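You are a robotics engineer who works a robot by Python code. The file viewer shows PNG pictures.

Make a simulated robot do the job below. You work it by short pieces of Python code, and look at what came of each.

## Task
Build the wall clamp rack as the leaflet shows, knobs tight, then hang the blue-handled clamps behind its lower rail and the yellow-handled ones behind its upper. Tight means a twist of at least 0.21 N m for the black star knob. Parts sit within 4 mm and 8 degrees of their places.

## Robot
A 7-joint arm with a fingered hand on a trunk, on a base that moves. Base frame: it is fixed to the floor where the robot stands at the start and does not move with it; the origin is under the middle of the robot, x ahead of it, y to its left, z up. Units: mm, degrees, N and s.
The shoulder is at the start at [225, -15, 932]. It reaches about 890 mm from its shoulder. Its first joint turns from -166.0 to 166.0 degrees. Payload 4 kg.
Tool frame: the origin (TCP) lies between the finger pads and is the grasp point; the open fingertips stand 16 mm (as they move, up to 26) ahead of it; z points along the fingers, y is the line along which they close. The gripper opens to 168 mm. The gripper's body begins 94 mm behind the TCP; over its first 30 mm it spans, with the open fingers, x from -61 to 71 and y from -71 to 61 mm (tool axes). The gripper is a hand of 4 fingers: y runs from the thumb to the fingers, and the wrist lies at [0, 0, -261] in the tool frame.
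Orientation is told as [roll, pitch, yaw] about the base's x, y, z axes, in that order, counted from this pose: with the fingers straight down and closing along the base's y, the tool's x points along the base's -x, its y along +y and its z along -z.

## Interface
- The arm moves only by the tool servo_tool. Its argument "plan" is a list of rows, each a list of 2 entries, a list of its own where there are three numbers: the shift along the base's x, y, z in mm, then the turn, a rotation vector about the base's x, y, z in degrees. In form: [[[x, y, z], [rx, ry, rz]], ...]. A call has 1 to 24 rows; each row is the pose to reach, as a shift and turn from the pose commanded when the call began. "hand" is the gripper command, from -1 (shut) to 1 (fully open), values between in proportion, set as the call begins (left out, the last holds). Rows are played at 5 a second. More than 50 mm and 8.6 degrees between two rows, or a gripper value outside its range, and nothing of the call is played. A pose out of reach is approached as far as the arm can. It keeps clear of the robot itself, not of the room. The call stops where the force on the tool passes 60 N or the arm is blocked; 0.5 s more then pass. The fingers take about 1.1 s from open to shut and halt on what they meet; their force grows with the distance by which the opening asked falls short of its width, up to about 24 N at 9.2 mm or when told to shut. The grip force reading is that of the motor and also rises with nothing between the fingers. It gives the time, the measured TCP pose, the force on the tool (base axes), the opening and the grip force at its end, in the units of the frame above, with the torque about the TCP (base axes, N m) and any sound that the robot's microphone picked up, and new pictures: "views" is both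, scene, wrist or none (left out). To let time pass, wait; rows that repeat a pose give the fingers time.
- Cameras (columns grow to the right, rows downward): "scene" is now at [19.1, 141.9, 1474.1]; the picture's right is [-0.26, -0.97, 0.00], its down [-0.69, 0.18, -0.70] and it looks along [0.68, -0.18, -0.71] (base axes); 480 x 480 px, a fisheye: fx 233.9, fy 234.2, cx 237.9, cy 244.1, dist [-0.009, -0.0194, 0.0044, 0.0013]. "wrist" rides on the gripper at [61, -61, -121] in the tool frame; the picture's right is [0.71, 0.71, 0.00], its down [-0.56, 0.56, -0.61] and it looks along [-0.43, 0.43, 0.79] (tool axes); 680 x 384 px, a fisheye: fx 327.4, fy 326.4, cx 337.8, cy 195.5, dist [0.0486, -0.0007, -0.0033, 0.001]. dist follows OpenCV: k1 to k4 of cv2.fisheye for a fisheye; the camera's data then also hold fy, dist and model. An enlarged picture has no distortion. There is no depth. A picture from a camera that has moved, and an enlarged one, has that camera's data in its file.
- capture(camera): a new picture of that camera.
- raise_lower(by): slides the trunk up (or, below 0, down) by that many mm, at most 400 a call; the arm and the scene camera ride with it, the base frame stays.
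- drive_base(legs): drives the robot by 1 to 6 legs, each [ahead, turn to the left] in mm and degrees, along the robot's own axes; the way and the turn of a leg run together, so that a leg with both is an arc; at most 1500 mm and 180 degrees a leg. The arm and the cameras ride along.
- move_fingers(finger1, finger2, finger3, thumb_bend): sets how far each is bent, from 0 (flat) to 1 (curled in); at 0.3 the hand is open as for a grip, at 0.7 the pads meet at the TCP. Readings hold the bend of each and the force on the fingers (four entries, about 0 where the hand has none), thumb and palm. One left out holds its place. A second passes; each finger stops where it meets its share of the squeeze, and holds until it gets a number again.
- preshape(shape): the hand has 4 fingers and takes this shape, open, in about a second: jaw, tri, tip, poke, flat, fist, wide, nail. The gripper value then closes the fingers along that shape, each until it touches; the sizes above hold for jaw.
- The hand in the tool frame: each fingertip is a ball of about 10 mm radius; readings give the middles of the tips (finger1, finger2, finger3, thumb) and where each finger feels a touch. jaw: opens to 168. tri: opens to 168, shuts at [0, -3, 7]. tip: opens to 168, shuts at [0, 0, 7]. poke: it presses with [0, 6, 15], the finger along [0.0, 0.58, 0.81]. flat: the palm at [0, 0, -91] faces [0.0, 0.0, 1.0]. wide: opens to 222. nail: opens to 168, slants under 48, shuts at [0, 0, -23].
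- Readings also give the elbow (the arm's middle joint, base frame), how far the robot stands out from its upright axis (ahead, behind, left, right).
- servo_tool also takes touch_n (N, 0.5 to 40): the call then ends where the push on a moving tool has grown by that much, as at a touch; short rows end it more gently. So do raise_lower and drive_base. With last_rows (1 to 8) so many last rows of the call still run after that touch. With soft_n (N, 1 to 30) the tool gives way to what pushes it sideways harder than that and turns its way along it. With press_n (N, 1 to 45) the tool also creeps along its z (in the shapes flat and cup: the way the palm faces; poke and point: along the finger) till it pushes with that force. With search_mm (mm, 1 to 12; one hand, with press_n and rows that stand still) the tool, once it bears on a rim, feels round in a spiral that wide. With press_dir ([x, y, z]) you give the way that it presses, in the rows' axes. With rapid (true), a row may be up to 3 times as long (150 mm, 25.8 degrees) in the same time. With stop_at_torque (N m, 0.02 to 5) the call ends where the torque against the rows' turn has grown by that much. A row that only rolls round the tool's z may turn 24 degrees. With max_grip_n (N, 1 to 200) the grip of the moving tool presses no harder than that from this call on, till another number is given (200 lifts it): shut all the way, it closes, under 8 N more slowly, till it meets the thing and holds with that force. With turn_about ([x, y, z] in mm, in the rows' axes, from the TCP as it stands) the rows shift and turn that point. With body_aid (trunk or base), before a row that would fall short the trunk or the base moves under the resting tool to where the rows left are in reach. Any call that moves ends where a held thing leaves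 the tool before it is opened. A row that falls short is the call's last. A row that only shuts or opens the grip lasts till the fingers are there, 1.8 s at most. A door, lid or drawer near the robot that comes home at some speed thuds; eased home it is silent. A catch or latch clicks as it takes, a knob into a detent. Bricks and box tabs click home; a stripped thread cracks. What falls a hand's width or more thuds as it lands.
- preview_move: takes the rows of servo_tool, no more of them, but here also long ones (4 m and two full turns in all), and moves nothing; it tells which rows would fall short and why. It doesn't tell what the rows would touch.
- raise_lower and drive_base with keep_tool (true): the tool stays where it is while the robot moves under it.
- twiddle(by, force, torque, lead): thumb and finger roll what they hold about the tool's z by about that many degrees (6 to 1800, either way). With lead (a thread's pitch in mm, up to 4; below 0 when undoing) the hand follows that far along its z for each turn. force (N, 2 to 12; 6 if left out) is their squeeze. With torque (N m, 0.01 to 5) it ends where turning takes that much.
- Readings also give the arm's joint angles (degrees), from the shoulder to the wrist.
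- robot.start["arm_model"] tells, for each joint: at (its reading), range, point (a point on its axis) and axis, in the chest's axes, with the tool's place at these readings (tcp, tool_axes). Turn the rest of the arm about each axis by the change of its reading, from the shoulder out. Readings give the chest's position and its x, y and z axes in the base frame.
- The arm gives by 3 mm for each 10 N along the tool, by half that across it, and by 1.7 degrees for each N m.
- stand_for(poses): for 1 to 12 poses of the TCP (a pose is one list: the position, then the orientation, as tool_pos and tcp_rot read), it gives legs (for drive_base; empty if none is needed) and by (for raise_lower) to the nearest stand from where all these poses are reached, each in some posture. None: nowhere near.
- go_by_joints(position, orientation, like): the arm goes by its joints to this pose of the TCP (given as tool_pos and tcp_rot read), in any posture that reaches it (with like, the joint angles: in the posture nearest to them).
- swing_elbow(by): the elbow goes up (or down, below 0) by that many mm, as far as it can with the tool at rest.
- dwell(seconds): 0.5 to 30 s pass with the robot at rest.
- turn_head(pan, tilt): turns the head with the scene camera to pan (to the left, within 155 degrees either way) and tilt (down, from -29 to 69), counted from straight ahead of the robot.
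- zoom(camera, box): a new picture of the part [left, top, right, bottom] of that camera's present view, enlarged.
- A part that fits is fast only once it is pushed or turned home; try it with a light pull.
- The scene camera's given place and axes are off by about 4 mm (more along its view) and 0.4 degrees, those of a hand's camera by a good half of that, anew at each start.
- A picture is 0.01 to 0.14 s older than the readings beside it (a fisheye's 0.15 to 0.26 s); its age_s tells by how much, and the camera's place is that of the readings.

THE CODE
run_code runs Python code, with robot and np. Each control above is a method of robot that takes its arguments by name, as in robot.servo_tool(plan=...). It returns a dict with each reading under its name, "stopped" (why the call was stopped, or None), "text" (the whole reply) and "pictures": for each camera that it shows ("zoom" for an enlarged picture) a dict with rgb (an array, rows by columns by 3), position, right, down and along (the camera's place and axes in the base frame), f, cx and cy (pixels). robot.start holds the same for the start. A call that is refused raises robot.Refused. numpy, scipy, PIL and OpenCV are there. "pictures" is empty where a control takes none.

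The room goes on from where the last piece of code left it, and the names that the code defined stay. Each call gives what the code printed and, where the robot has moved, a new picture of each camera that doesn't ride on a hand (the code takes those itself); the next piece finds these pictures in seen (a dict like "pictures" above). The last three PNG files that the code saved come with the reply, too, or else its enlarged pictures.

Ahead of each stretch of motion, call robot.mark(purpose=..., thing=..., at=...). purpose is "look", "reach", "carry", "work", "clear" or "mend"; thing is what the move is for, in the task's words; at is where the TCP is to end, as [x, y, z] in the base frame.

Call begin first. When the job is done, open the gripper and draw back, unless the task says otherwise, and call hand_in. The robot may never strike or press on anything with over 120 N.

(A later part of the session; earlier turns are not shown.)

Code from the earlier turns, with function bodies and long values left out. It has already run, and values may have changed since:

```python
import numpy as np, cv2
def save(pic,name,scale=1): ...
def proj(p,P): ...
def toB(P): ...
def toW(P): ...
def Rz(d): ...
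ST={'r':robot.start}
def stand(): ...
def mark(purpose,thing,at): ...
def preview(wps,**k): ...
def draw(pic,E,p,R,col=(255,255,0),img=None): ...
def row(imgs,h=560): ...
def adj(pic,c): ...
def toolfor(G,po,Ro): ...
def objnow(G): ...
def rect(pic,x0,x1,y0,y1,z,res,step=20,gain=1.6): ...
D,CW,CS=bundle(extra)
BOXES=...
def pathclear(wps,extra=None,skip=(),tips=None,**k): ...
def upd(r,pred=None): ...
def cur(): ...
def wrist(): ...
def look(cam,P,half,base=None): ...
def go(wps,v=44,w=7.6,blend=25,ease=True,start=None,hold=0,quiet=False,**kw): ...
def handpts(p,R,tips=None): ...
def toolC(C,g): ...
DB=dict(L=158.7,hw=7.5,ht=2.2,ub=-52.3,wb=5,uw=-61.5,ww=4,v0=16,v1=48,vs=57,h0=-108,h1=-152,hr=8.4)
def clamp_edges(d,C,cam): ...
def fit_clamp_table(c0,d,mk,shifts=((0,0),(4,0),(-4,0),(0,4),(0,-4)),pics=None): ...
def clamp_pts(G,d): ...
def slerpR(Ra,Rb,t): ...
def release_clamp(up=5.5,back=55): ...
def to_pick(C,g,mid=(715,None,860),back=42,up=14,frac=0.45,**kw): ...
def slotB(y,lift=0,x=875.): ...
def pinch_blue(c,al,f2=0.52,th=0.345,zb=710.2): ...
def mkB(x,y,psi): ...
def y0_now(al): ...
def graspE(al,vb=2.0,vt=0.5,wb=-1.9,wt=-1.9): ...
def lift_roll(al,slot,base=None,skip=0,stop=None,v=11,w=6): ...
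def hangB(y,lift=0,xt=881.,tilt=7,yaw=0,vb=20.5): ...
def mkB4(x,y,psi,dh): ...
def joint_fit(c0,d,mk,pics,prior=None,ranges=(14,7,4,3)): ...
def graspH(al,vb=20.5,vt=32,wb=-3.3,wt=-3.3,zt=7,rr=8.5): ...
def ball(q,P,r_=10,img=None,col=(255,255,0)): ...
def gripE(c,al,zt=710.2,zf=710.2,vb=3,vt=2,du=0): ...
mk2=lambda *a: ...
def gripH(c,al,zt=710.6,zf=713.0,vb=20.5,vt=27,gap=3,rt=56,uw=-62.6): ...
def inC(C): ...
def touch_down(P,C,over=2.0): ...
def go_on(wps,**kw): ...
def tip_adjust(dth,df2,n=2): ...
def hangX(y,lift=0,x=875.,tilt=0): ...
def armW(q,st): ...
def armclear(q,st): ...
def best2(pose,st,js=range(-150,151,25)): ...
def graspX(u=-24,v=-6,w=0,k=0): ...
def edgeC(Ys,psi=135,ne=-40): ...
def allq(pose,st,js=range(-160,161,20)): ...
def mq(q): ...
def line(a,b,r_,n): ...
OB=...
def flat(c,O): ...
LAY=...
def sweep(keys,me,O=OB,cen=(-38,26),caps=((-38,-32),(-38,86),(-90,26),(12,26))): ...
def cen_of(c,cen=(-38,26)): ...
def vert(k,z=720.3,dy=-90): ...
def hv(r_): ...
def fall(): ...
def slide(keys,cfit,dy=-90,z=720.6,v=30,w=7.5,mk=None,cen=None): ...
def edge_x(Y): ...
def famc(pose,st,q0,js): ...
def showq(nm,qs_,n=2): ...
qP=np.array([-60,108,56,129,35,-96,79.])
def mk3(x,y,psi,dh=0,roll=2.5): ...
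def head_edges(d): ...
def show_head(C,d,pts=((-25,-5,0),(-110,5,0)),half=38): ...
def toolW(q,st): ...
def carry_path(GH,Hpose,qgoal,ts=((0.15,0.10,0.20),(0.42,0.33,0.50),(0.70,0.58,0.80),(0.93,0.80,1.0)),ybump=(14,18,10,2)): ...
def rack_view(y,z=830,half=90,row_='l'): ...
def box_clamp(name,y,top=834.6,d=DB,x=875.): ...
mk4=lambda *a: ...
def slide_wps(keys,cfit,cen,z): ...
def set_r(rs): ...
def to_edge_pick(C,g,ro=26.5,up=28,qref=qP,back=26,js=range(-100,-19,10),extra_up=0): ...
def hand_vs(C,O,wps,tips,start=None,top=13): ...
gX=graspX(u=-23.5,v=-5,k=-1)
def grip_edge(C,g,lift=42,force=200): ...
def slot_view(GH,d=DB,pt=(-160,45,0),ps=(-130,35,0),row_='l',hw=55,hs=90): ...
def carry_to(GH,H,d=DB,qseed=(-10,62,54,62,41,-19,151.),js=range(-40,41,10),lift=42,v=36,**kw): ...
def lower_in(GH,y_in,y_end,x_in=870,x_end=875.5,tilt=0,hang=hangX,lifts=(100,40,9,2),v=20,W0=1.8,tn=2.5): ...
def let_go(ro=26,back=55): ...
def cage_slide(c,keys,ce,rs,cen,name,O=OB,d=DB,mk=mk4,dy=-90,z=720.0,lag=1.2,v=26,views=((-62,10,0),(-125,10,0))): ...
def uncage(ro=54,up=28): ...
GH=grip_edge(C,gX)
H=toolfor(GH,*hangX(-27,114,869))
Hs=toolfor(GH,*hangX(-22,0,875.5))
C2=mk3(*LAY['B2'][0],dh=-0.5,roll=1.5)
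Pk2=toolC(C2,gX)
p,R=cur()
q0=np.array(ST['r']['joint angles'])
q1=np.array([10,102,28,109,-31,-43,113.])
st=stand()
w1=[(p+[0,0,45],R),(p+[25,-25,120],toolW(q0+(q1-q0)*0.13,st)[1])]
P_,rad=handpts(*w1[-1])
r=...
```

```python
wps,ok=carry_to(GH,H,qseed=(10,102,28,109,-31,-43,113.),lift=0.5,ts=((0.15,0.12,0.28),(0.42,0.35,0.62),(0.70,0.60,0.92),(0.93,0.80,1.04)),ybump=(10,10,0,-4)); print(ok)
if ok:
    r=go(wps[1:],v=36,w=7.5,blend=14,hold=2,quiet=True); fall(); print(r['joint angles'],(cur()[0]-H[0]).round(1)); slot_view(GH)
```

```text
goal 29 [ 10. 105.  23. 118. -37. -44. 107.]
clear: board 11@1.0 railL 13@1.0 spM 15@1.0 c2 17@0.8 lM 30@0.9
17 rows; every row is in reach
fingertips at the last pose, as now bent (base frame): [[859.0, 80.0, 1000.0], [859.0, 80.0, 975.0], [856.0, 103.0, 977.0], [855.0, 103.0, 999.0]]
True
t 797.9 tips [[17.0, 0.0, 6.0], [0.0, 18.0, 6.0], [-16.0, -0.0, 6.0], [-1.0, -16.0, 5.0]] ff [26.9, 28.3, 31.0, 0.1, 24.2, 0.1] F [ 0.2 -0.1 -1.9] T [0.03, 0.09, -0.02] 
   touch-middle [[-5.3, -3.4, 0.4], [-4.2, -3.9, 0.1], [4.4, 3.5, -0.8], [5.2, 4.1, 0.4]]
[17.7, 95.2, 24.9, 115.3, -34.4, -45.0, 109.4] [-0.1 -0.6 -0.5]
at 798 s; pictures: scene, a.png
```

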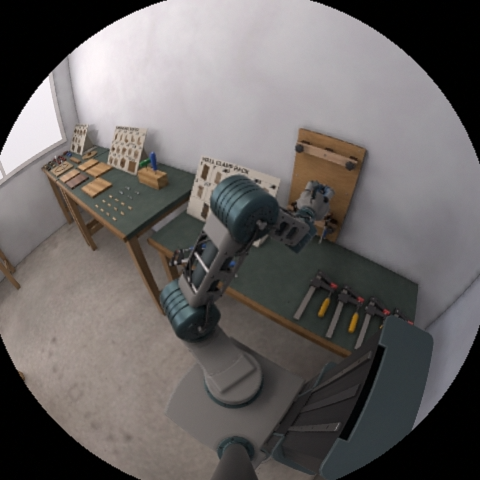

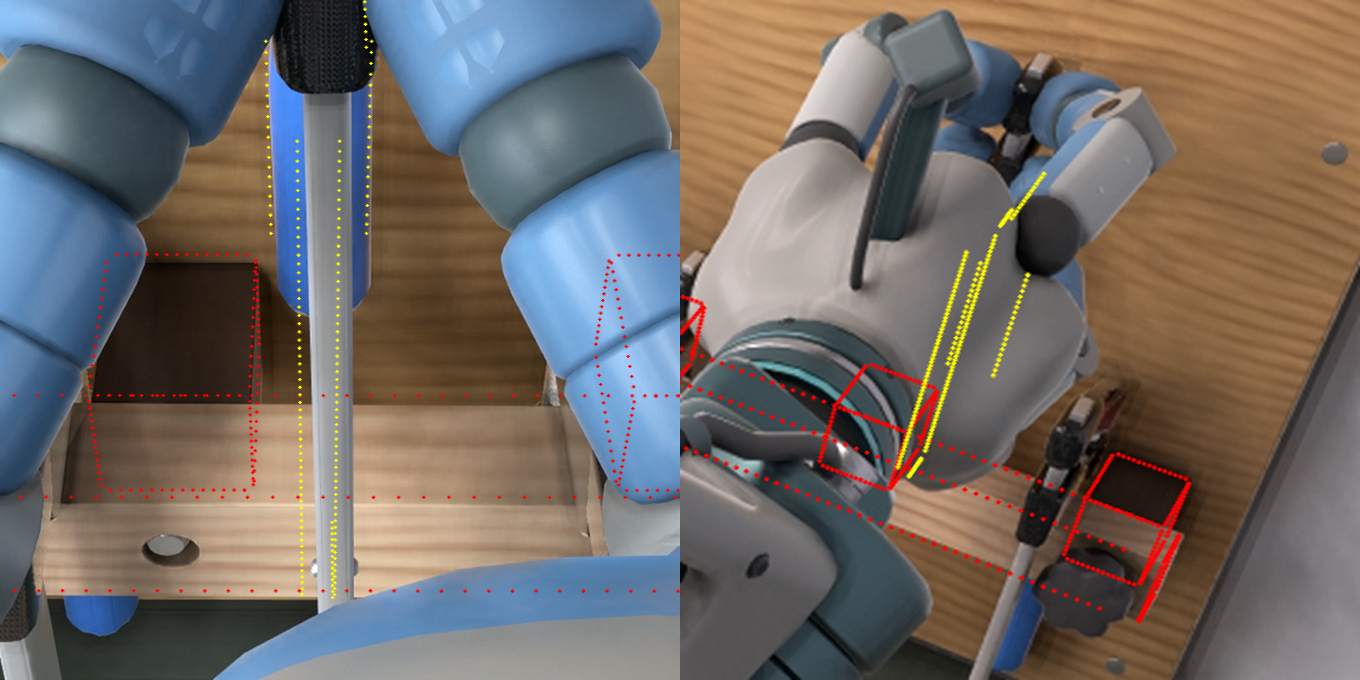

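```python
ok=lower_in(GH,-27,-23,x_in=869.5,x_end=875.5); fall(); print(ok, ST['r']['joint angles']); slot_view(GH,pt=(-70,30,0),ps=(-70,30,0))
```

```text
down [0.2 0.4 2.6] [-0.8 -0.1 -2.3] 
stopped in row 8: the force on
seat [ 0.4  0.2 -1.9] [-0.3  0.2  1.8]
t 802.1 tips [[17.0, 0.0, 6.0], [0.0, 18.0, 6.0], [-16.0, -0.0, 6.0], [-1.0, -16.0, 5.0]] ff [27.4, 28.3, 31.4, 0.0, 24.3, 0.0] F [-0.3  0.2  1.8] T [-0.01, -0.02, 0.01] stopped in row 8: the force on the tool changed by as much as was asked; the commanded pose now lies on the row's line, as far along as the tool got
   touch-middle [[-5.0, -4.1, 0.0], [-4.5, -3.4, 0.0], [4.0, 4.3, 0.8], [4.8, 4.3, -0.6]]
True [14.3, 99.0, 48.7, 107.6, -47.4, -57.2, 92.6]
at 802 s; pictures: scene, a.png
```

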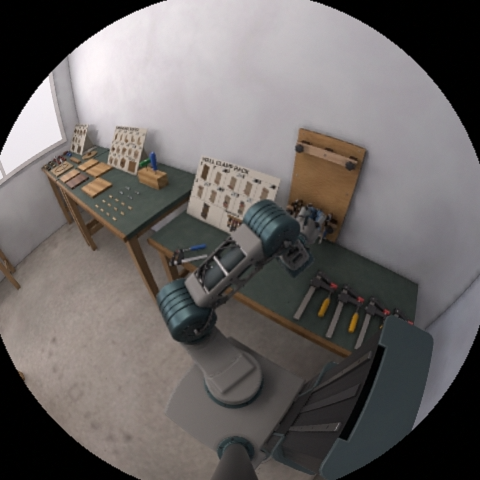

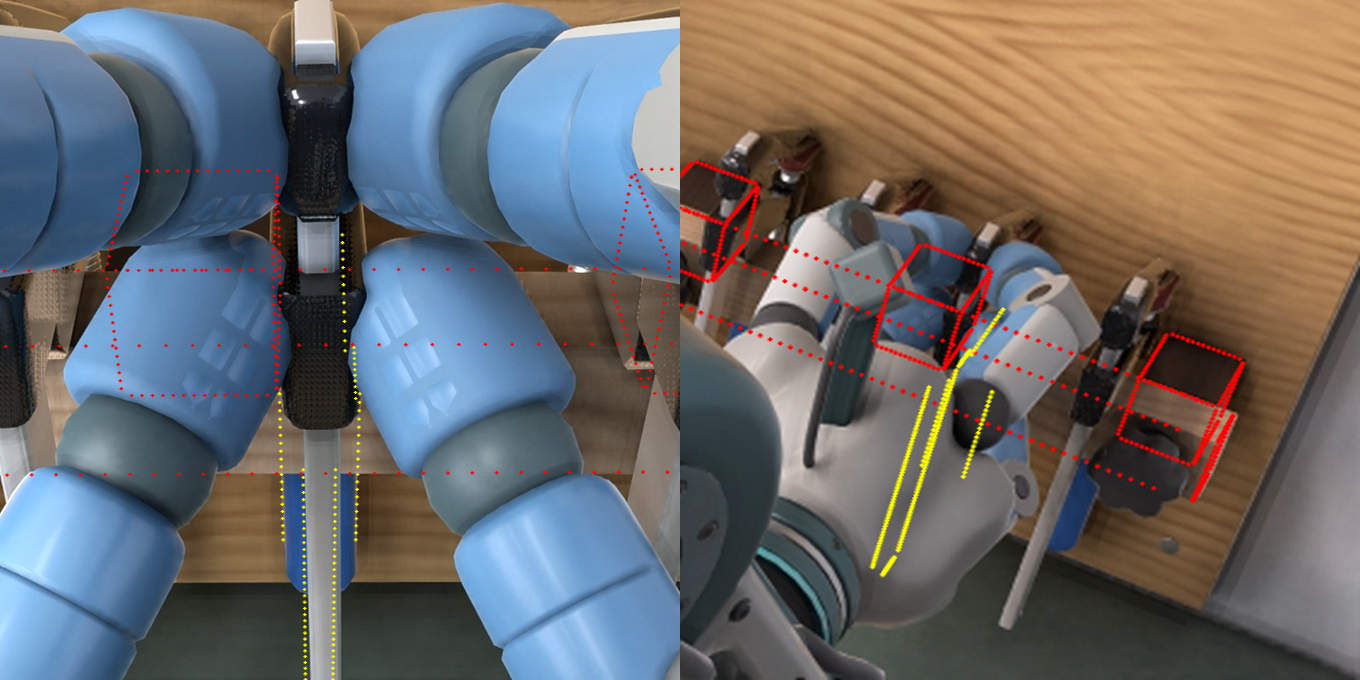

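```python
r=let_go(); box_clamp('c4',-23); LAY.pop('B1'); rack_view(-20); print(r['joint angles'])
```

```text
t 804.5 tips [[26.0, -1.0, 5.0], [-0.0, 26.0, 6.0], [-26.0, -0.0, 6.0], [-1.0, -27.0, 7.0]] ff [0.0, 0.0, 0.1, 0.1, 0.0, 0.0] F [-0.  -0.8  0.4] T [-0.0, -0.03, 0.02] 
[2.5, 114.4, 48.6, 111.9, -56.7, -57.1, 83.0]
at 804 s; pictures: scene, a.png
```

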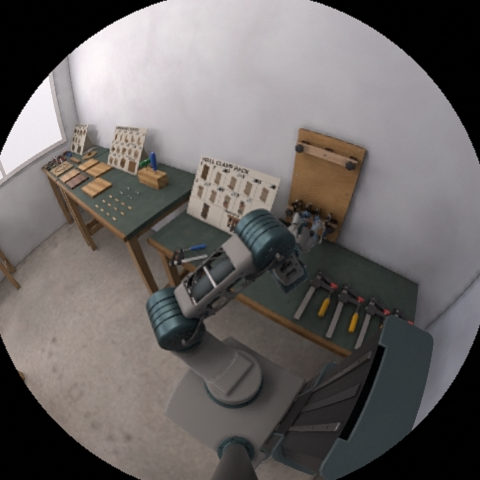

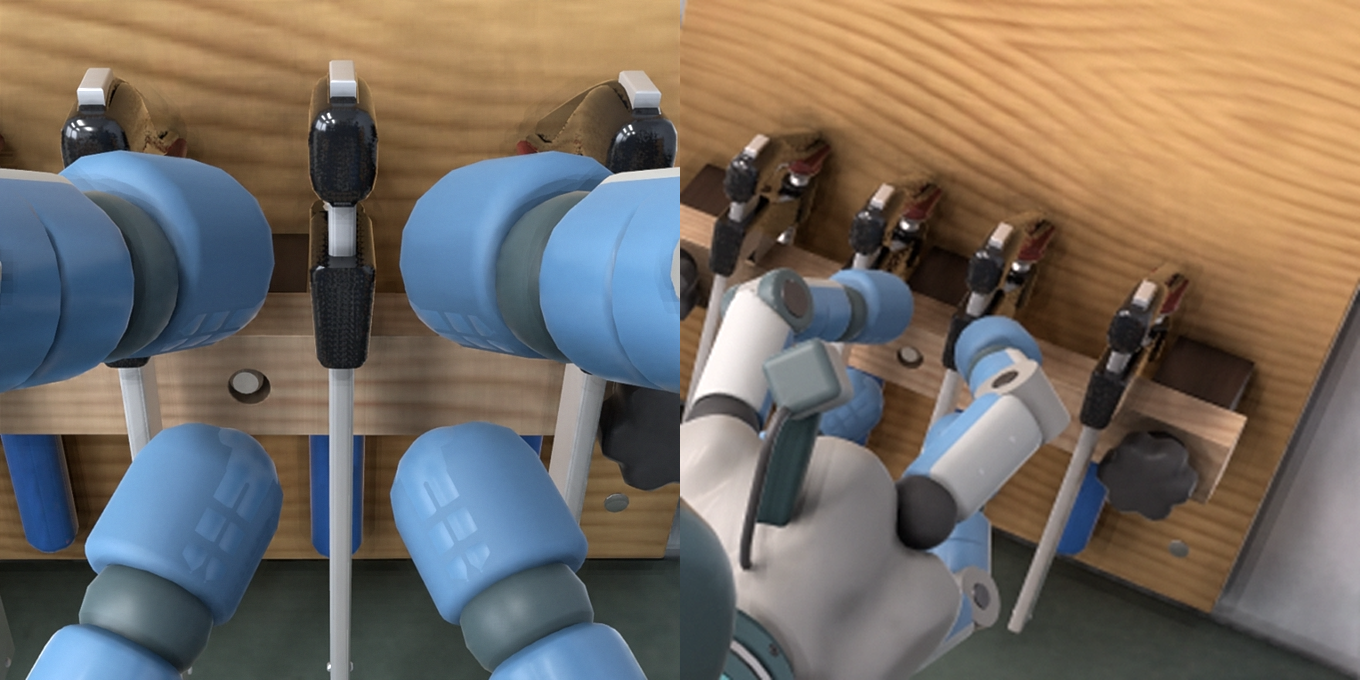

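```python
def front(pic,x,y0,y1,z0,z1,res=0.25,gain=1.5):
    ys=np.arange(y1,y0,-res); zs=np.arange(z1,z0,-res); Y,Z=np.meshgrid(ys,zs); G=np.stack([np.full_like(Y,x),Y,Z],-1)
    q=proj(pic,toB(G)); im=np.clip(cv2.remap(pic['rgb'],q[...,0].astype('f4'),q[...,1].astype('f4'),cv2.INTER_CUBIC)*gain,0,255).astype('u1')
    for y in range(int(np.ceil(y0/10)*10),int(y1),10):
        i=int((y1-y)/res); cv2.line(im,(i,0),(i,8),(255,255,0),1); cv2.putText(im,str(y),(i-10,20),0,0.36,(255,255,0),1)
    for z in range(int(np.ceil(z0/10)*10),int(z1),10):
        i=int((z1-z)/res); cv2.line(im,(0,i),(8,i),(255,255,0),1); cv2.putText(im,str(z),(10,i+4),0,0.36,(255,255,0),1)
    return im
qw=adj(look('wrist',np.array([870,-10,860]),105),CW)
save(front(qw,866,-110,100,770,915,res=0.18),'a.png')
qs=adj(look('scene',np.array([870,0,850]),120),CS)
save(front(qs,866,-110,100,770,915,res=0.18,gain=1.2),'b.png')
print(toW(qw['position']),toW(qs['position']))
```

```text
[688.4 -22.2 956.5] [ 111.2 -169.6 1420. ]
at 804 s; pictures: a.png, b.png
```

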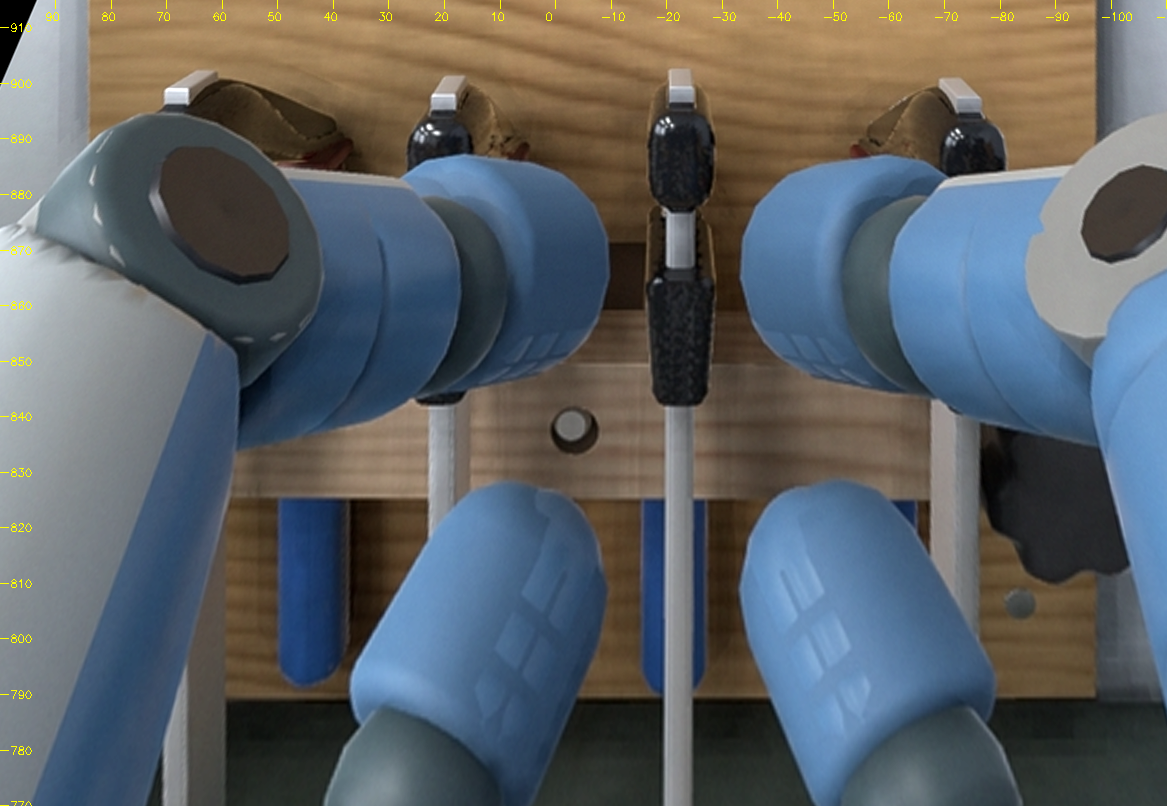

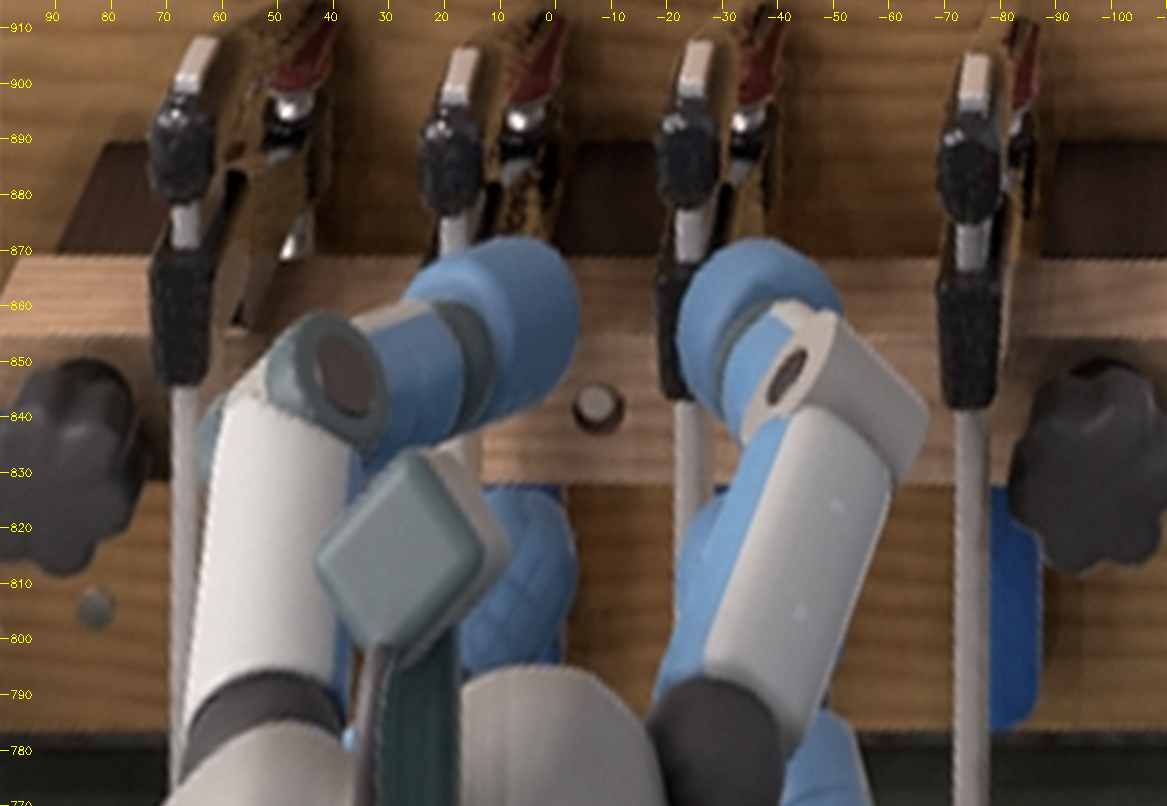

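```python
BOXES['c1']=([863.,62,738.5],[941.,74,897.2]); box_clamp('c2',20.3); box_clamp('c3',-74.5); box_clamp('c4',-22.6)
ims=[]
for n in ('B2','B3'):
    C=mk3(*LAY[n][0],dh=-0.5,roll=1.5); q=adj(look('scene',C[0]+C[1]@[-75,25,0],105),CS)
    ims.append(draw(q,clamp_edges(DB,C,toW(q['position']))+head_edges(DB),*C))
save(row(ims,680),'a.png')
def graspP(u=-23.5,v=-5,pitch=0,w=0):
    """X grip with the hand pitched toward the bar's foot"""
    g=graspX(u=u,v=v,w=w,k=-1); Q=Rz(pitch); c_=np.array([u,v-1.,w]); return c_+Q@(g[0]-c_),Q@g[1]
g2=graspP(pitch=7); print(g2[1][:,2])
C=mk3(*LAY['B2'][0],dh=-0.5,roll=1.5); Pk=toolC(C,g2); print(Pk[0].round(1),Pk[1][:,2])
tipsO=np.array([[26.5,0,6],[0,26.5,6],[-26.5,0,6],[0,-26.5,6.]])
P_,rad=handpts(*Pk,tipsO); k=P_[:,2]-rad<700; print('max X of the low fingers',(P_[k,0]+rad[k]+1.5).max().round(1))
```

```text
[-0.1  1.   0. ]
[450.5 367.9 705.2] [0.7 0.7 0. ]
max X of the low fingers 480.2
at 804 s; pictures: a.png
```

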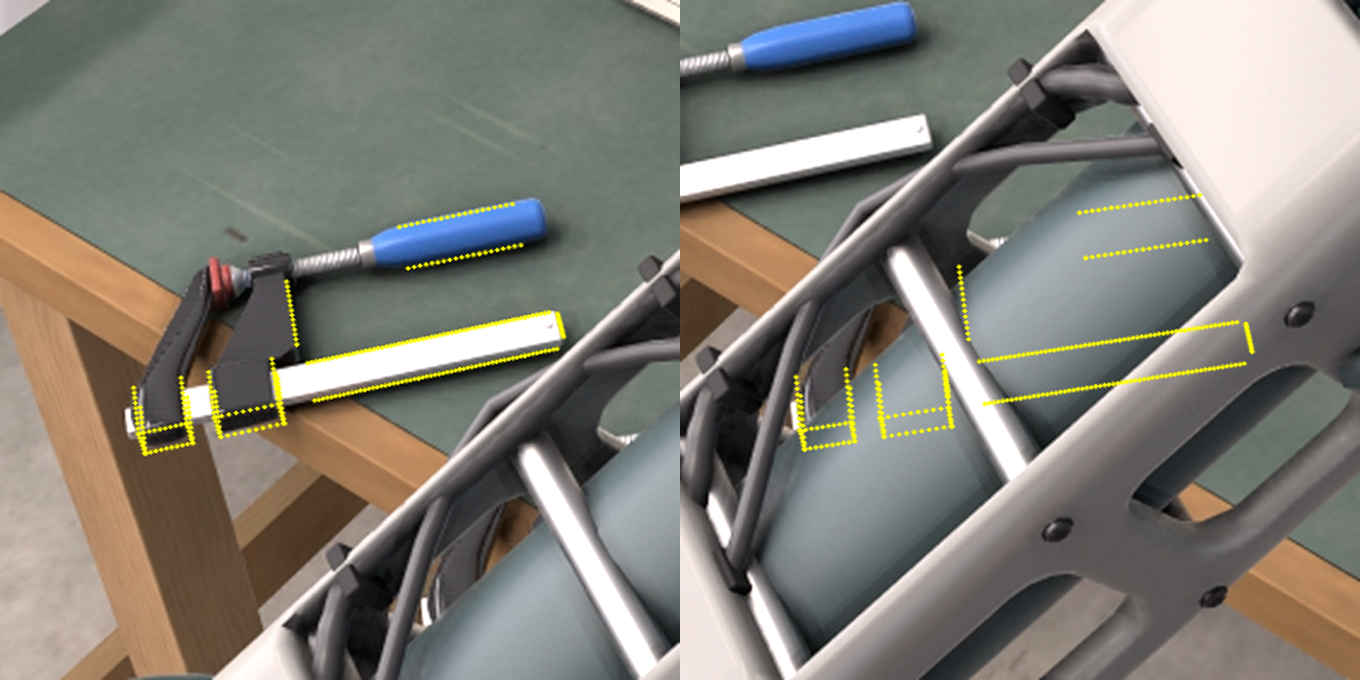

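```python
def back_to_pick(C,g,qref,others=(),O=OB,back=26,js=range(-110,-19,10),far=58,ts=(0.12,0.45,0.82),zs=(890,865,800),mk=mk3):
    st=stand(); p,R=cur(); Pk=toolC(C,g); z=Pk[1][:,2]; q0=np.array(ST['r']['joint angles'])
    A=(Pk[0]-back*z,Pk[1]); fam=famc(A,st,np.array(qref,float),js); q1=fam[0]; showq('goal',fam,3)
    o=lambda t:toolW(q0+(q1-q0)*t,st)[1]; B=Pk[0]-far*z; w=[]
    for t,a,zz in zip(ts,(0.14,0.5,0.9),zs):
        xy=p[:2]+(B[:2]-p[:2])*[a,a if a>0.2 else 0.05]; w.append((np.array([*xy,zz]),o(t)))
    w+=[(B+[0,0,42],Pk[1]),(B+[0,0,6],Pk[1]),A]
    pathclear(w,skip=('table',),blend=15); hand_vs(C,O,w[1:],tipsO,start=w[0])
    for n in others: print(n,end=' '); hand_vs(mk(*LAY[n][0]),LAY[n][1],w[1:],tipsO,start=w[0])
    return w,Pk
wps,Pk=back_to_pick(C,g2,[-70,110,79,101,10,-92,60],others=('B3',))
pv=preview(wps,v=38,w=7.5,blend=15)
```

```text
goal 19:[-70, 115, 75, 109, -9, -96, 35] | 13:[-60, 106, 75, 115, -3, -101, 42] | 9:[-80, 126, 77, 103, -23, -91, 22]
clear: table -52@1.0 c4 48@0.0 c2 48@0.0 c3 55@0.0 knR 71@0.0
hand from clamp 14, bench 21
B3 hand from clamp 12, bench 21
19 rows; would fall short: row 9 (row 9: joint 2, 5 at its end (1 is at the shoulder); short by 33.0 mm and 6.0 degrees; another posture of the arm reaches the last pose; with body_aid the robot looks for a place from which the rows are in reach)
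fingertips at the last pose, as now bent (base frame): [[368.0, 422.0, 722.0], [396.0, 399.0, 723.0], [397.0, 400.0, 686.0], [369.0, 423.0, 686.0]]
at 804 s; pictures: scene
```

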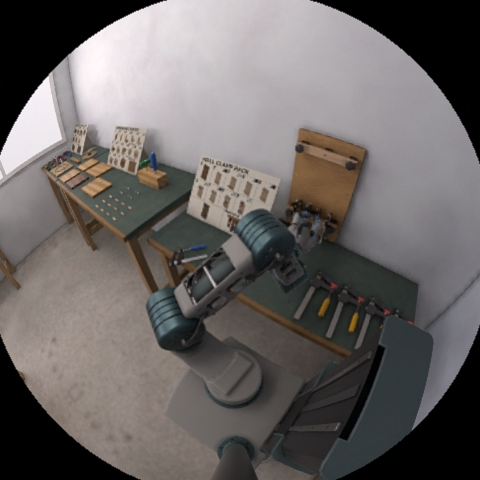

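```python
st=stand(); q0=np.array(ST['r']['joint angles']); q1=np.array([-70,115,75,109,-9,-96,35.])
for t in np.linspace(0,1,9):
    p_,R_=toolW(q0+(q1-q0)*t,st); print(round(t,2),p_.round(),R_[:,2].round(2).tolist())
np.set_printoptions(precision=2,suppress=True)
print(st); print([ (j['range']) for j in robot.start['arm_model']['joints']] if 'joints' in robot.start['arm_model'] else robot.start['arm_model'])
```

```text
0.0 [808. -23. 872.] [1.0, -0.0, -0.0]
0.12 [789.  40. 838.] [1.0, 0.06, -0.03]
0.25 [761. 101. 809.] [0.99, 0.12, -0.06]
0.38 [724. 158. 782.] [0.98, 0.2, -0.06]
0.5 [678. 210. 760.] [0.96, 0.28, -0.06]
0.62 [625. 256. 742.] [0.93, 0.37, -0.05]
0.75 [566. 296. 727.] [0.88, 0.47, -0.03]
0.88 [501. 328. 715.] [0.81, 0.58, 0.0]
1.0 [430. 352. 706.] [0.72, 0.69, 0.03]
(np.float64(209.4721917135059), np.float64(-150.72123572589308), 89.89999999999999, np.float64(951.4))
{'at': [5.13, -62.04, -15.39, 80.77, -0.01, 114.62, -33.09], 'range': [[-164.0, 164.0], [-135.0, 135.0], [-84.0, 118.0], [2.0, 147.0], [-84.0, 84.0], [-115.0, 115.0], [-172.0, 172.0]], 'point': [[60.0, -0.1, -159.7], [225.3, -14.9, -79.7], [225.3, -14.9, 0.1], [206.2, -44.2, 262.5], [303.0, 104.3, 383.3], [340.2, 161.4, 414.5], [340.2, 161.4, 344.5]], 'axis': [[0.0, 0.0001, -1.0], [0.0, 0.0001, -1.0], [-0.8379, 0.5459, 0.0], [-0.8379, 0.5459, 0.0], [0.2274, 0.3492, -0.909], [-0.8379, 0.5458, 0.0], [0.0001, 0.0001, -1.0]], 'slides': [False, False, False, False, False, False, False], 'tcp': [340.2, 161.4, 153.7], 'tool_axes': [[-1.0, -0.0001, -0.0001], [-0.0001, 1.0, 0.0001], [0.0001, 0.0001, -1.0]]}
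at 804 s; pictures: none, as the robot has not moved
```

```python
def back_to_pick(C,g,qref,others=(),O=OB,back=26,js=range(-110,-19,10),far=58,ts=(0.25,0.5,0.75),zs=(850,825,800),pull=(25,25,25),mk=mk3,top=45):
    st=stand(); p,R=cur(); Pk=toolC(C,g); z=Pk[1][:,2]; q0=np.array(ST['r']['joint angles'])
    A=(Pk[0]-back*z,Pk[1]); fam=famc(A,st,np.array(qref,float),js); q1=fam[0]; showq('goal',fam,3)
    B=Pk[0]-far*z; w=[]
    for t,zz,pl in zip(ts,zs,pull):
        p_,R_=toolW(q0+(q1-q0)*t,st); w.append((np.array([p_[0]-pl*R_[0,2],p_[1]-pl*R_[1,2],zz]),R_))
    w+=[(B+[25,0,top+22],slerpR(w[-1][1],Pk[1],0.8)),(B+[0,0,top-12],Pk[1]),(B+[0,0,4],Pk[1]),A]
    pathclear(w,skip=('table',),blend=15); hand_vs(C,O,w[1:],tipsO,start=w[0])
    for n in others: print(n,end=' '); hand_vs(mk(*LAY[n][0]),LAY[n][1],w[1:],tipsO,start=w[0])
    return w,Pk
wps,Pk=back_to_pick(C,g2,[-70,110,79,101,10,-92,60],others=('B3',))
pv=preview(wps,v=38,w=7.5,blend=15)
```

```text
goal 19:[-70, 115, 75, 109, -9, -96, 35] | 13:[-60, 106, 75, 115, -3, -101, 42] | 9:[-80, 126, 77, 103, -23, -91, 22]
clear: table -52@1.0 c2 43@0.0 c4 43@0.0 c3 54@0.0 leaf 55@0.2
hand from clamp 14, bench 21
B3 hand from clamp 5, bench 21
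19 rows; every row is in reach
fingertips at the last pose, as now bent (base frame): [[368.0, 422.0, 722.0], [396.0, 399.0, 723.0], [397.0, 400.0, 686.0], [369.0, 423.0, 686.0]]
at 804 s; pictures: scene
```

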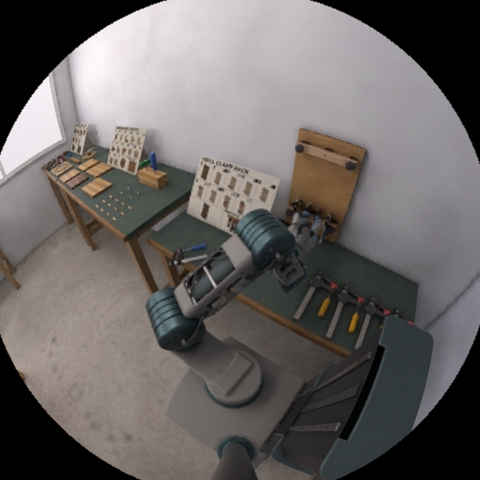

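```python
B=wps[-2][0]-[0,0,4]
wps[2]=(wps[2][0]+[0,8,12],wps[2][1]); wps[3]=(B+[14,10,88],wps[3][1]); wps[4]=(B+[-3,5,45],wps[4][1]); wps[5]=(B+[-1,2,4],wps[5][1])
hand_vs(C,OB,wps[1:],tipsO,start=wps[0]); b3=hand_vs(mk3(*LAY['B3'][0]),OB,wps[1:],tipsO,start=wps[0])
pv=preview(wps,v=36,w=7.5,blend=15)
if 'every row' in pv['text'] and b3[0]>11:
    mark('reach','blue-handled clamp',Pk[0]); r=go(wps,v=36,w=7.5,blend=15,hand=hv(26.5),hold=2,quiet=True); fall(); print(r['joint angles'],(cur()[0]-wps[-1][0]).round(1))
    save(show_head(C,DB),'a.png'); save(wrist()['rgb'],'b.png')
```

```text
hand from clamp 14, bench 21
hand from clamp 24, bench 21
20 rows; every row is in reach
fingertips at the last pose, as now bent (base frame): [[368.0, 422.0, 722.0], [396.0, 399.0, 723.0], [397.0, 400.0, 686.0], [369.0, 423.0, 686.0]]
t 809.1 tips [[26.0, -1.0, 5.0], [-0.0, 26.0, 6.0], [-26.0, -0.0, 6.0], [-1.0, -27.0, 7.0]] ff [0.0, 0.1, 0.0, 0.0, 0.1, 0.1] F [ 0.3  0.3 -0.2] T [-0.01, -0.02, -0.04] 
[-66.4, 111.7, 74.7, 111.6, -7.4, -97.8, 37.1] [-0.4  0.1 -0.4]
at 809 s; pictures: scene, a.png, b.png
```

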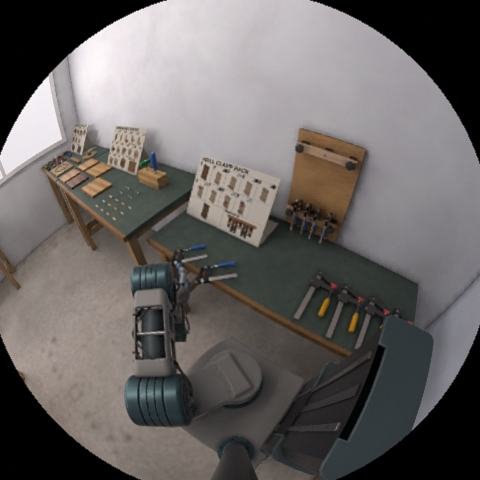

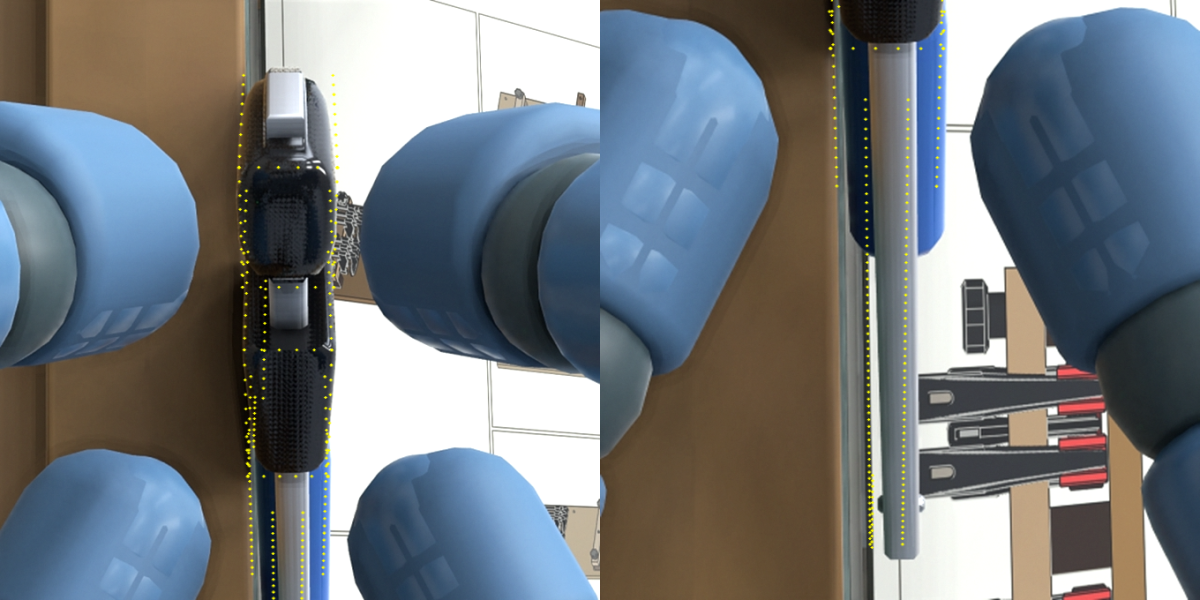

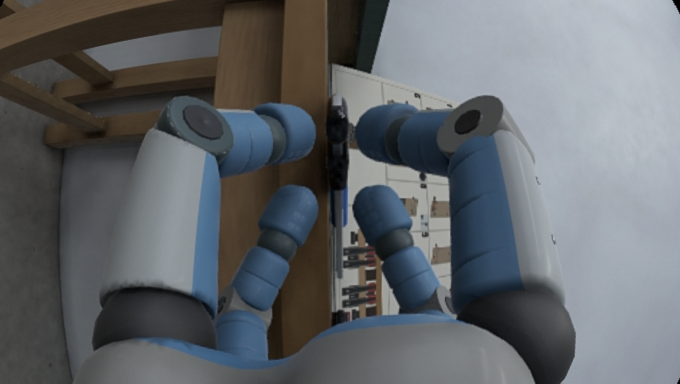

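```python
GH=grip_edge(C,g2); print(GH is not None, ST['r']['joint angles'], stand())
save(show_head(objnow(GH) if GH is not None else C,DB),'a.png')
```

```text
err [ 0.4 -0.3 -1.2] 
t 812.8 tips [[17.0, 0.0, 6.0], [0.0, 19.0, 6.0], [-16.0, 0.0, 6.0], [-0.0, -16.0, 6.0]] ff [17.7, 17.4, 15.1, 0.1, 20.1, 0.1] F [0.8 0.7 0.4] T [-0.04, -0.01, 0.01] 
   touch-middle [[-2.6, -3.8, -0.8], [-4.2, -5.4, -0.8], [3.8, 5.0, 0.0], [4.1, 5.2, -0.7]]
True [-64.1, 110.0, 74.7, 107.5, -6.6, -93.7, 37.8] (np.float64(209.4721917135059), np.float64(-150.72123572589308), 89.89999999999999, np.float64(951.4))
at 813 s; pictures: scene, a.png
```

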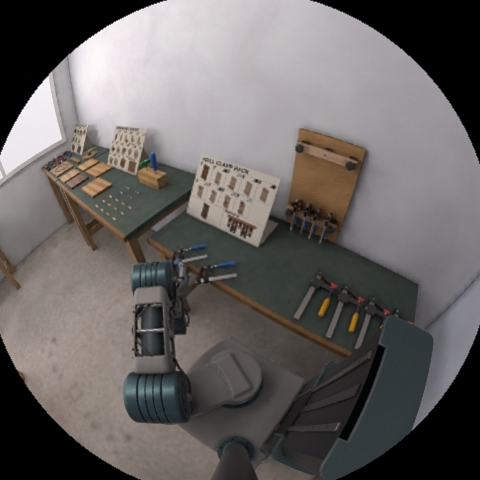

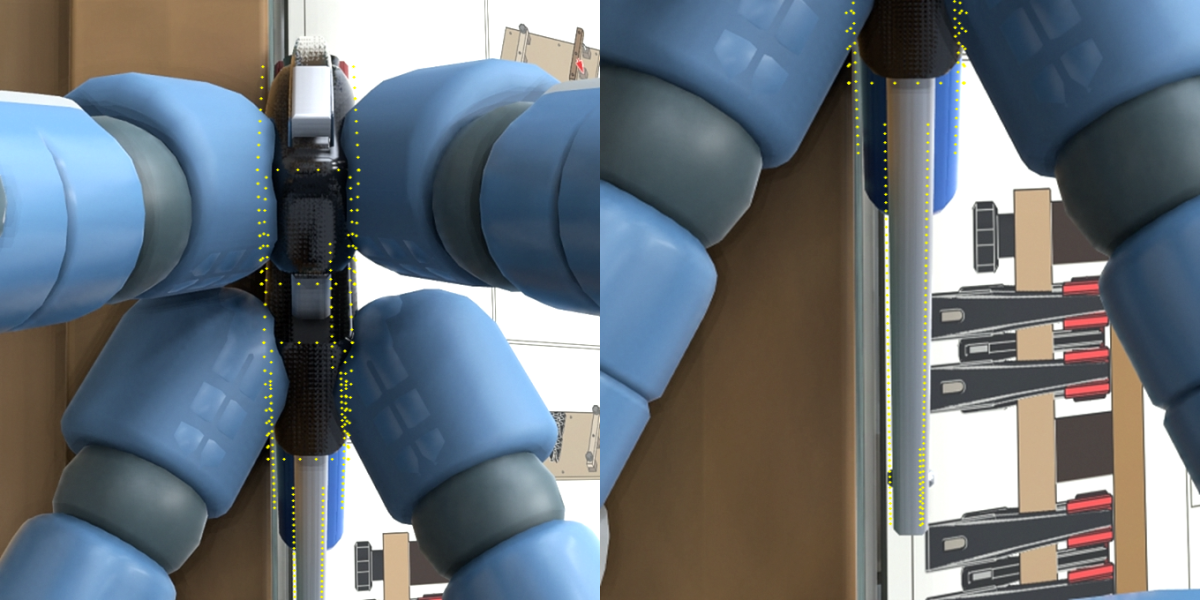

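```python
H=toolfor(GH,*hangX(-48.5,112,862.5,7)); Hs=toolfor(GH,*hangX(-48.5,0,862,7)); print(H[0],H[1][:,2])
st=stand(); C3=mk3(*LAY['B3'][0],dh=-0.5,roll=1.5)
for yc in (-290,-320):
    s=(st[0],yc,st[2],st[3]); print(yc)
    for nm,P_ in (('H',H),('seat',Hs)): showq(nm,famc(P_,s,np.array([0,100,30,105,-20,-43,113.]),range(-60,41,10)),2)
    showq('B3',famc(toolC(C3,g2),s,np.array([-64,110,75,107,-7,-94,38.]),range(-110,-19,10)),2)
p,R=cur(); q0=np.array(ST['r']['joint angles']); q1=np.array([0,95,28,105,-10,-43,125.])
w1=[(p+[0,0,45],R),(p+[25,-12,122],toolW(q0+(q1-q0)*0.13,st)[1])]
hand_vs(C3,OB,w1,None); pv=preview(w1,v=26,blend=14)
```

```text
[844.98 -48.55 980.98] [ 1.  0. -0.]
-290
   H 38:[-10, 97, 33, 101, 4, -44, 138] | 37:[0, 87, 28, 110, 4, -47, 138]
   seat 39:[0, 86, 46, 107, 8, -63, 142] | 38:[-10, 96, 50, 99, 6, -58, 140]
   B3 16:[-60, 108, 77, 109, -29, -98, 16] | 16:[-70, 119, 80, 101, -47, -94, -2]
-320
   H 43:[-10, 91, 33, 100, 12, -43, 143] | 38:[0, 80, 28, 109, 13, -46, 145]
   seat 45:[-10, 90, 51, 98, 18, -57, 150] | 41:[0, 79, 47, 106, 24, -61, 156]
   B3 19:[-60, 107, 81, 101, -50, -96, -5] | 14:[-50, 96, 77, 110, -35, -101, 10]
hand from clamp 31, bench 7
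7 rows; every row is in reach
fingertips at the last pose, as now bent (base frame): [[418.0, 429.0, 842.0], [437.0, 411.0, 838.0], [432.0, 416.0, 814.0], [416.0, 432.0, 818.0]]
at 813 s; pictures: scene
```

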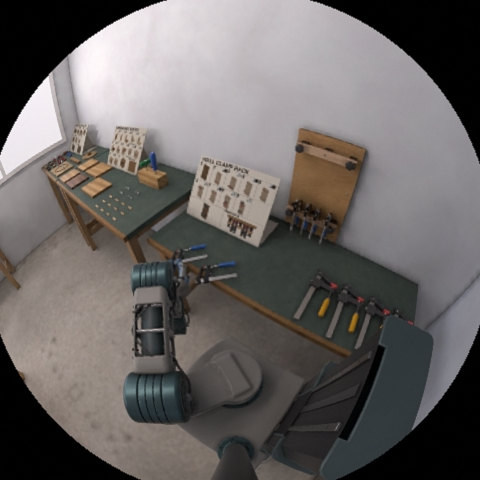

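```python
mark('carry','blue-handled clamp',H[0]); r=go(w1,v=26,blend=14,quiet=True); fall()
if not r['stopped'] and min(r['finger forces'][i] for i in (0,1,2,4))>5:
    r=upd(robot.drive_base(legs=[[-140,0]])); fall(); print(stand(),cur()[0].round(1))
    save(show_head(objnow(GH),DB),'a.png')
    wps,ok=carry_to(GH,H,qseed=(-10,97,33,101,4,-44,138.),lift=0.5,ts=((0.15,0.12,0.28),(0.42,0.35,0.62),(0.70,0.58,0.92),(0.93,0.78,1.04)),ybump=(10,10,0,-4)); print(ok)
```

```text
t 814.3 tips [[14.0, 0.0, 7.0], [0.0, 13.0, 7.0], [-14.0, 0.0, 6.0], [0.0, -11.0, 7.0]] ff [0.1, 0.1, 0.0, 0.1, 0.1, 0.0] F [-0.3 -0.2  0. ] T [0.02, -0.0, 0.02] stopped in row 5: the held thing left the tool; the commanded pose is now the measured one
at 814 s; pictures: scene
```

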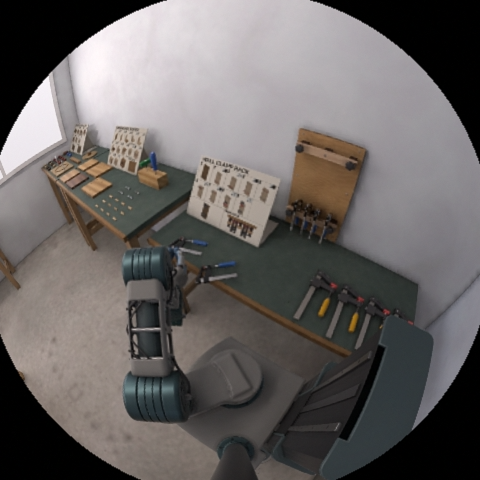

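```python
print(ST['r']['text'][:900]); print(cur()[0])
q=adj(look('scene',np.array([520,380,705.]),150),CS); save(q['rgb'],'a.png'); save(wrist()['rgb'],'b.png')
save(rect(q,400,680,200,520,706,0.35),'c.png')
```

```text
clock: 814.3
tool_pos: [402.1, 424.4, 772.3]
tcp_rot: [92.5, 47.9, -38.1]
contact_force: [-0.3, -0.2, 0.0]
wrist_torque: [0.02, 0.0, 0.02]
grip_width: 6.0
gripper_force: 0.0
shape: jaw
bend: [0.68, 0.68, 0.68, 0.69]
finger forces: [0.1, 0.1, 0.0, 0.1, 0.1, 0.0]
fingertips: [[14.1, 0.2, 6.7], [0.2, 13.4, 6.8], [-13.8, 0.3, 6.0], [0.2, -11.2, 6.7]]
joint angles: [-63.1, 110.5, 60.5, 118.6, -11.1, -90.8, 36.9]
elbow: [221.4, 184.8, 1048.9]
joints allow a turn about the tool's z of: [200.0, -210.0]
trunk travel left (down, up): [-435.0, 155.0]
robot x, y, heading: [228.0, -119.4, 97.8]
stands out: [542.0, 255.0, 267.0, 272.0]
chest position: [228.4, -120.5, 951.4]
chest axes: [[-0.1339, 0.991, 0.0001], [-0.991, -0.1339, 0.0002], [0.0002, 0.0, 1.0]]
head pan, tilt: [-54.9, 45.1]
stops so far: 1, the hardest at 68 N
stopped in row 5: the held thing left the tool; the commanded pose is now the 
[456.62 365.11 772.3 ]
at 814 s; pictures: a.png, b.png, c.png
```

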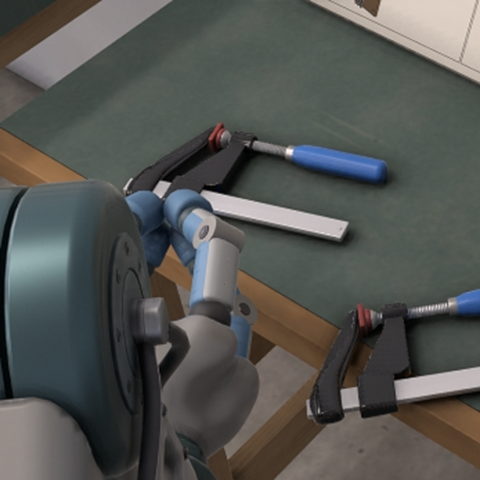

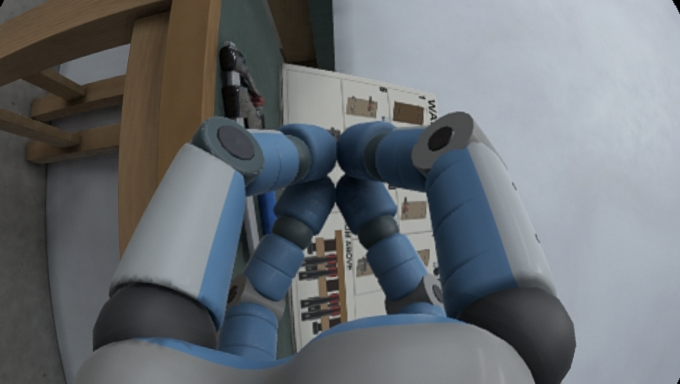

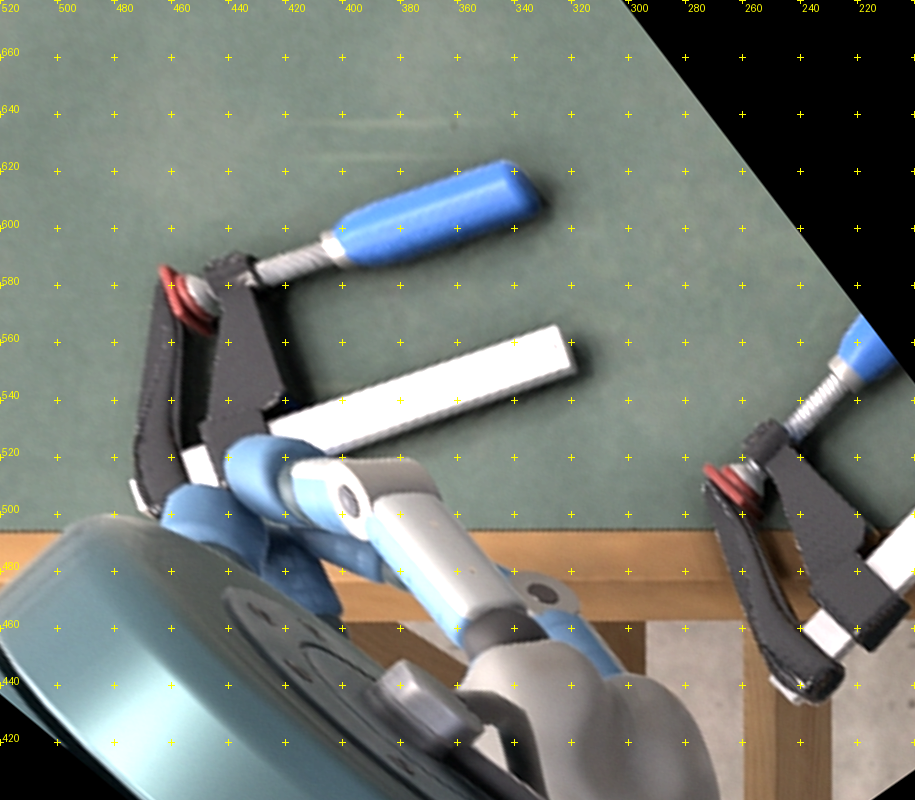

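```python
c0=np.array([506,471,108.5]); C=mk4(*c0)
pics=[adj(look('scene',C[0]+C[1]@[-105,25,0],70),CS)]
cS,im=fit_clamp_table(c0,DB,mk4,pics=pics,shifts=((0,0),(2,0),(-2,0),(0,2),(0,-2))); save(im,'a.png')
LAY['B2']=(tuple(cS),OB)
CEN=(-42,26.5); k0=cen_of(cS,CEN); P0=vert(k0,775); print(k0)
st=stand(); q0=np.array(ST['r']['joint angles'])
fam=famc(P0,st,np.array([-60,100,60,70,0,50,30.]),range(-110,-19,10)); showq('vert',fam,4)
ce=np.array([441,415,133.]); showq('end',famc(vert(cen_of(ce,CEN),720),st,fam[0],range(-110,-19,10)),3)
sweep([k0,cen_of(ce,CEN)],'B2',cen=CEN)
```

```text
clamp (array([507.65, 471.15, 108.32]), 0.41790111997604207, 161)
(np.float64(546.0139115322286), np.float64(439.6118796810044), np.float64(108.32272226035786))
   vert 24:[-20, 66, 66, 30, 0, 85, 25]
   end 57:[-20, 65, 47, 76, 0, 57, 2] | 52:[-30, 76, 53, 64, 0, 63, 1] | 41:[-40, 86, 62, 47, 0, 71, 0]
sweep: B3 38 leaf 112 Y1 422
at 814 s; pictures: a.png
```

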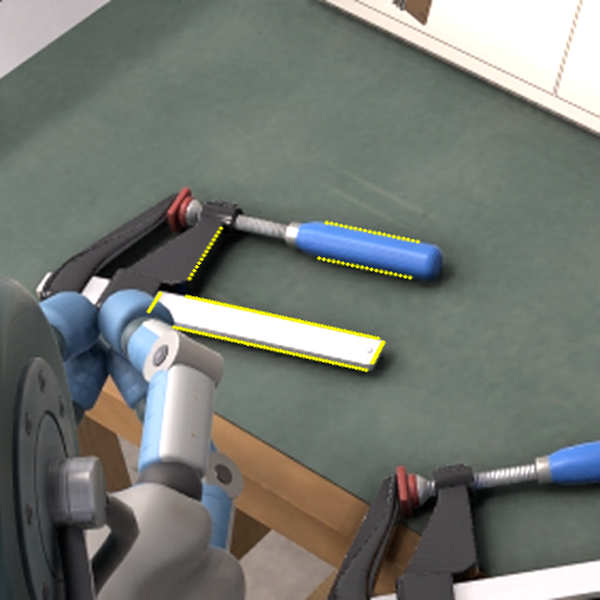

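```python
fam=famc(P0,st,fam[0],range(-40,61,10)); showq('vert',fam,5)
for q1 in (fam[0],[q for q in fam if abs(q[0]+10)<1][0]):
    o=lambda t:toolW(q0+(q1-q0)*t,st)
    for t in (0.25,0.5,0.75): print(o(t)[0].round(),o(t)[1][:,2])
p,R=cur(); q1=[q for q in fam if abs(q[0]+10)<1][0]; o=lambda t:toolW(q0+(q1-q0)*t,st)
wps=[(p+[25,20,28],o(0.2)[1]),(p+[60,48,34],o(0.5)[1]),(P0[0]+[-5,-5,14],o(0.8)[1]),P0]
tips54=np.array([[54,0,7],[0,54,7],[-54,0,7],[0,-54,7.]])
hand_vs(mk4(*cS),OB,wps,tips54); hand_vs(mk4(*LAY['B3'][0]),OB,wps,tips54); pathclear(wps,tips=tips54,skip=('table',)); pv=preview(wps,v=30,w=7.5,blend=14)
```

```text
vert 52:[30, 3, 38, 79, 0, 63, 38] | 51:[40, -10, 39, 78, 0, 63, 42] | 51:[20, 17, 39, 77, 0, 64, 35] | 50:[50, -24, 41, 75, 0, 65, 45] | 49:[10, 30, 42, 72, 0, 66, 32]
[491. 488. 716.] [ 0.58  0.73 -0.36]
[521. 539. 690.] [ 0.39  0.61 -0.69]
[543. 519. 708.] [ 0.2   0.34 -0.92]
[506. 462. 706.] [ 0.61  0.7  -0.36]
[542. 501. 679.] [ 0.45  0.56 -0.69]
[558. 489. 701.] [ 0.25  0.3  -0.92]
hand from clamp 43, bench 14
hand from clamp 28, bench 14
clear: table 7@0.0 bench2 97@1.0 leaf 139@1.0 board 333@1.0 knL 386@1.0
14 rows; every row is in reach
fingertips at the last pose, as now bent (base frame): [[474.0, 523.0, 767.0], [492.0, 516.0, 767.0], [487.0, 498.0, 768.0], [471.0, 505.0, 767.0]]
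at 814 s; pictures: scene
```

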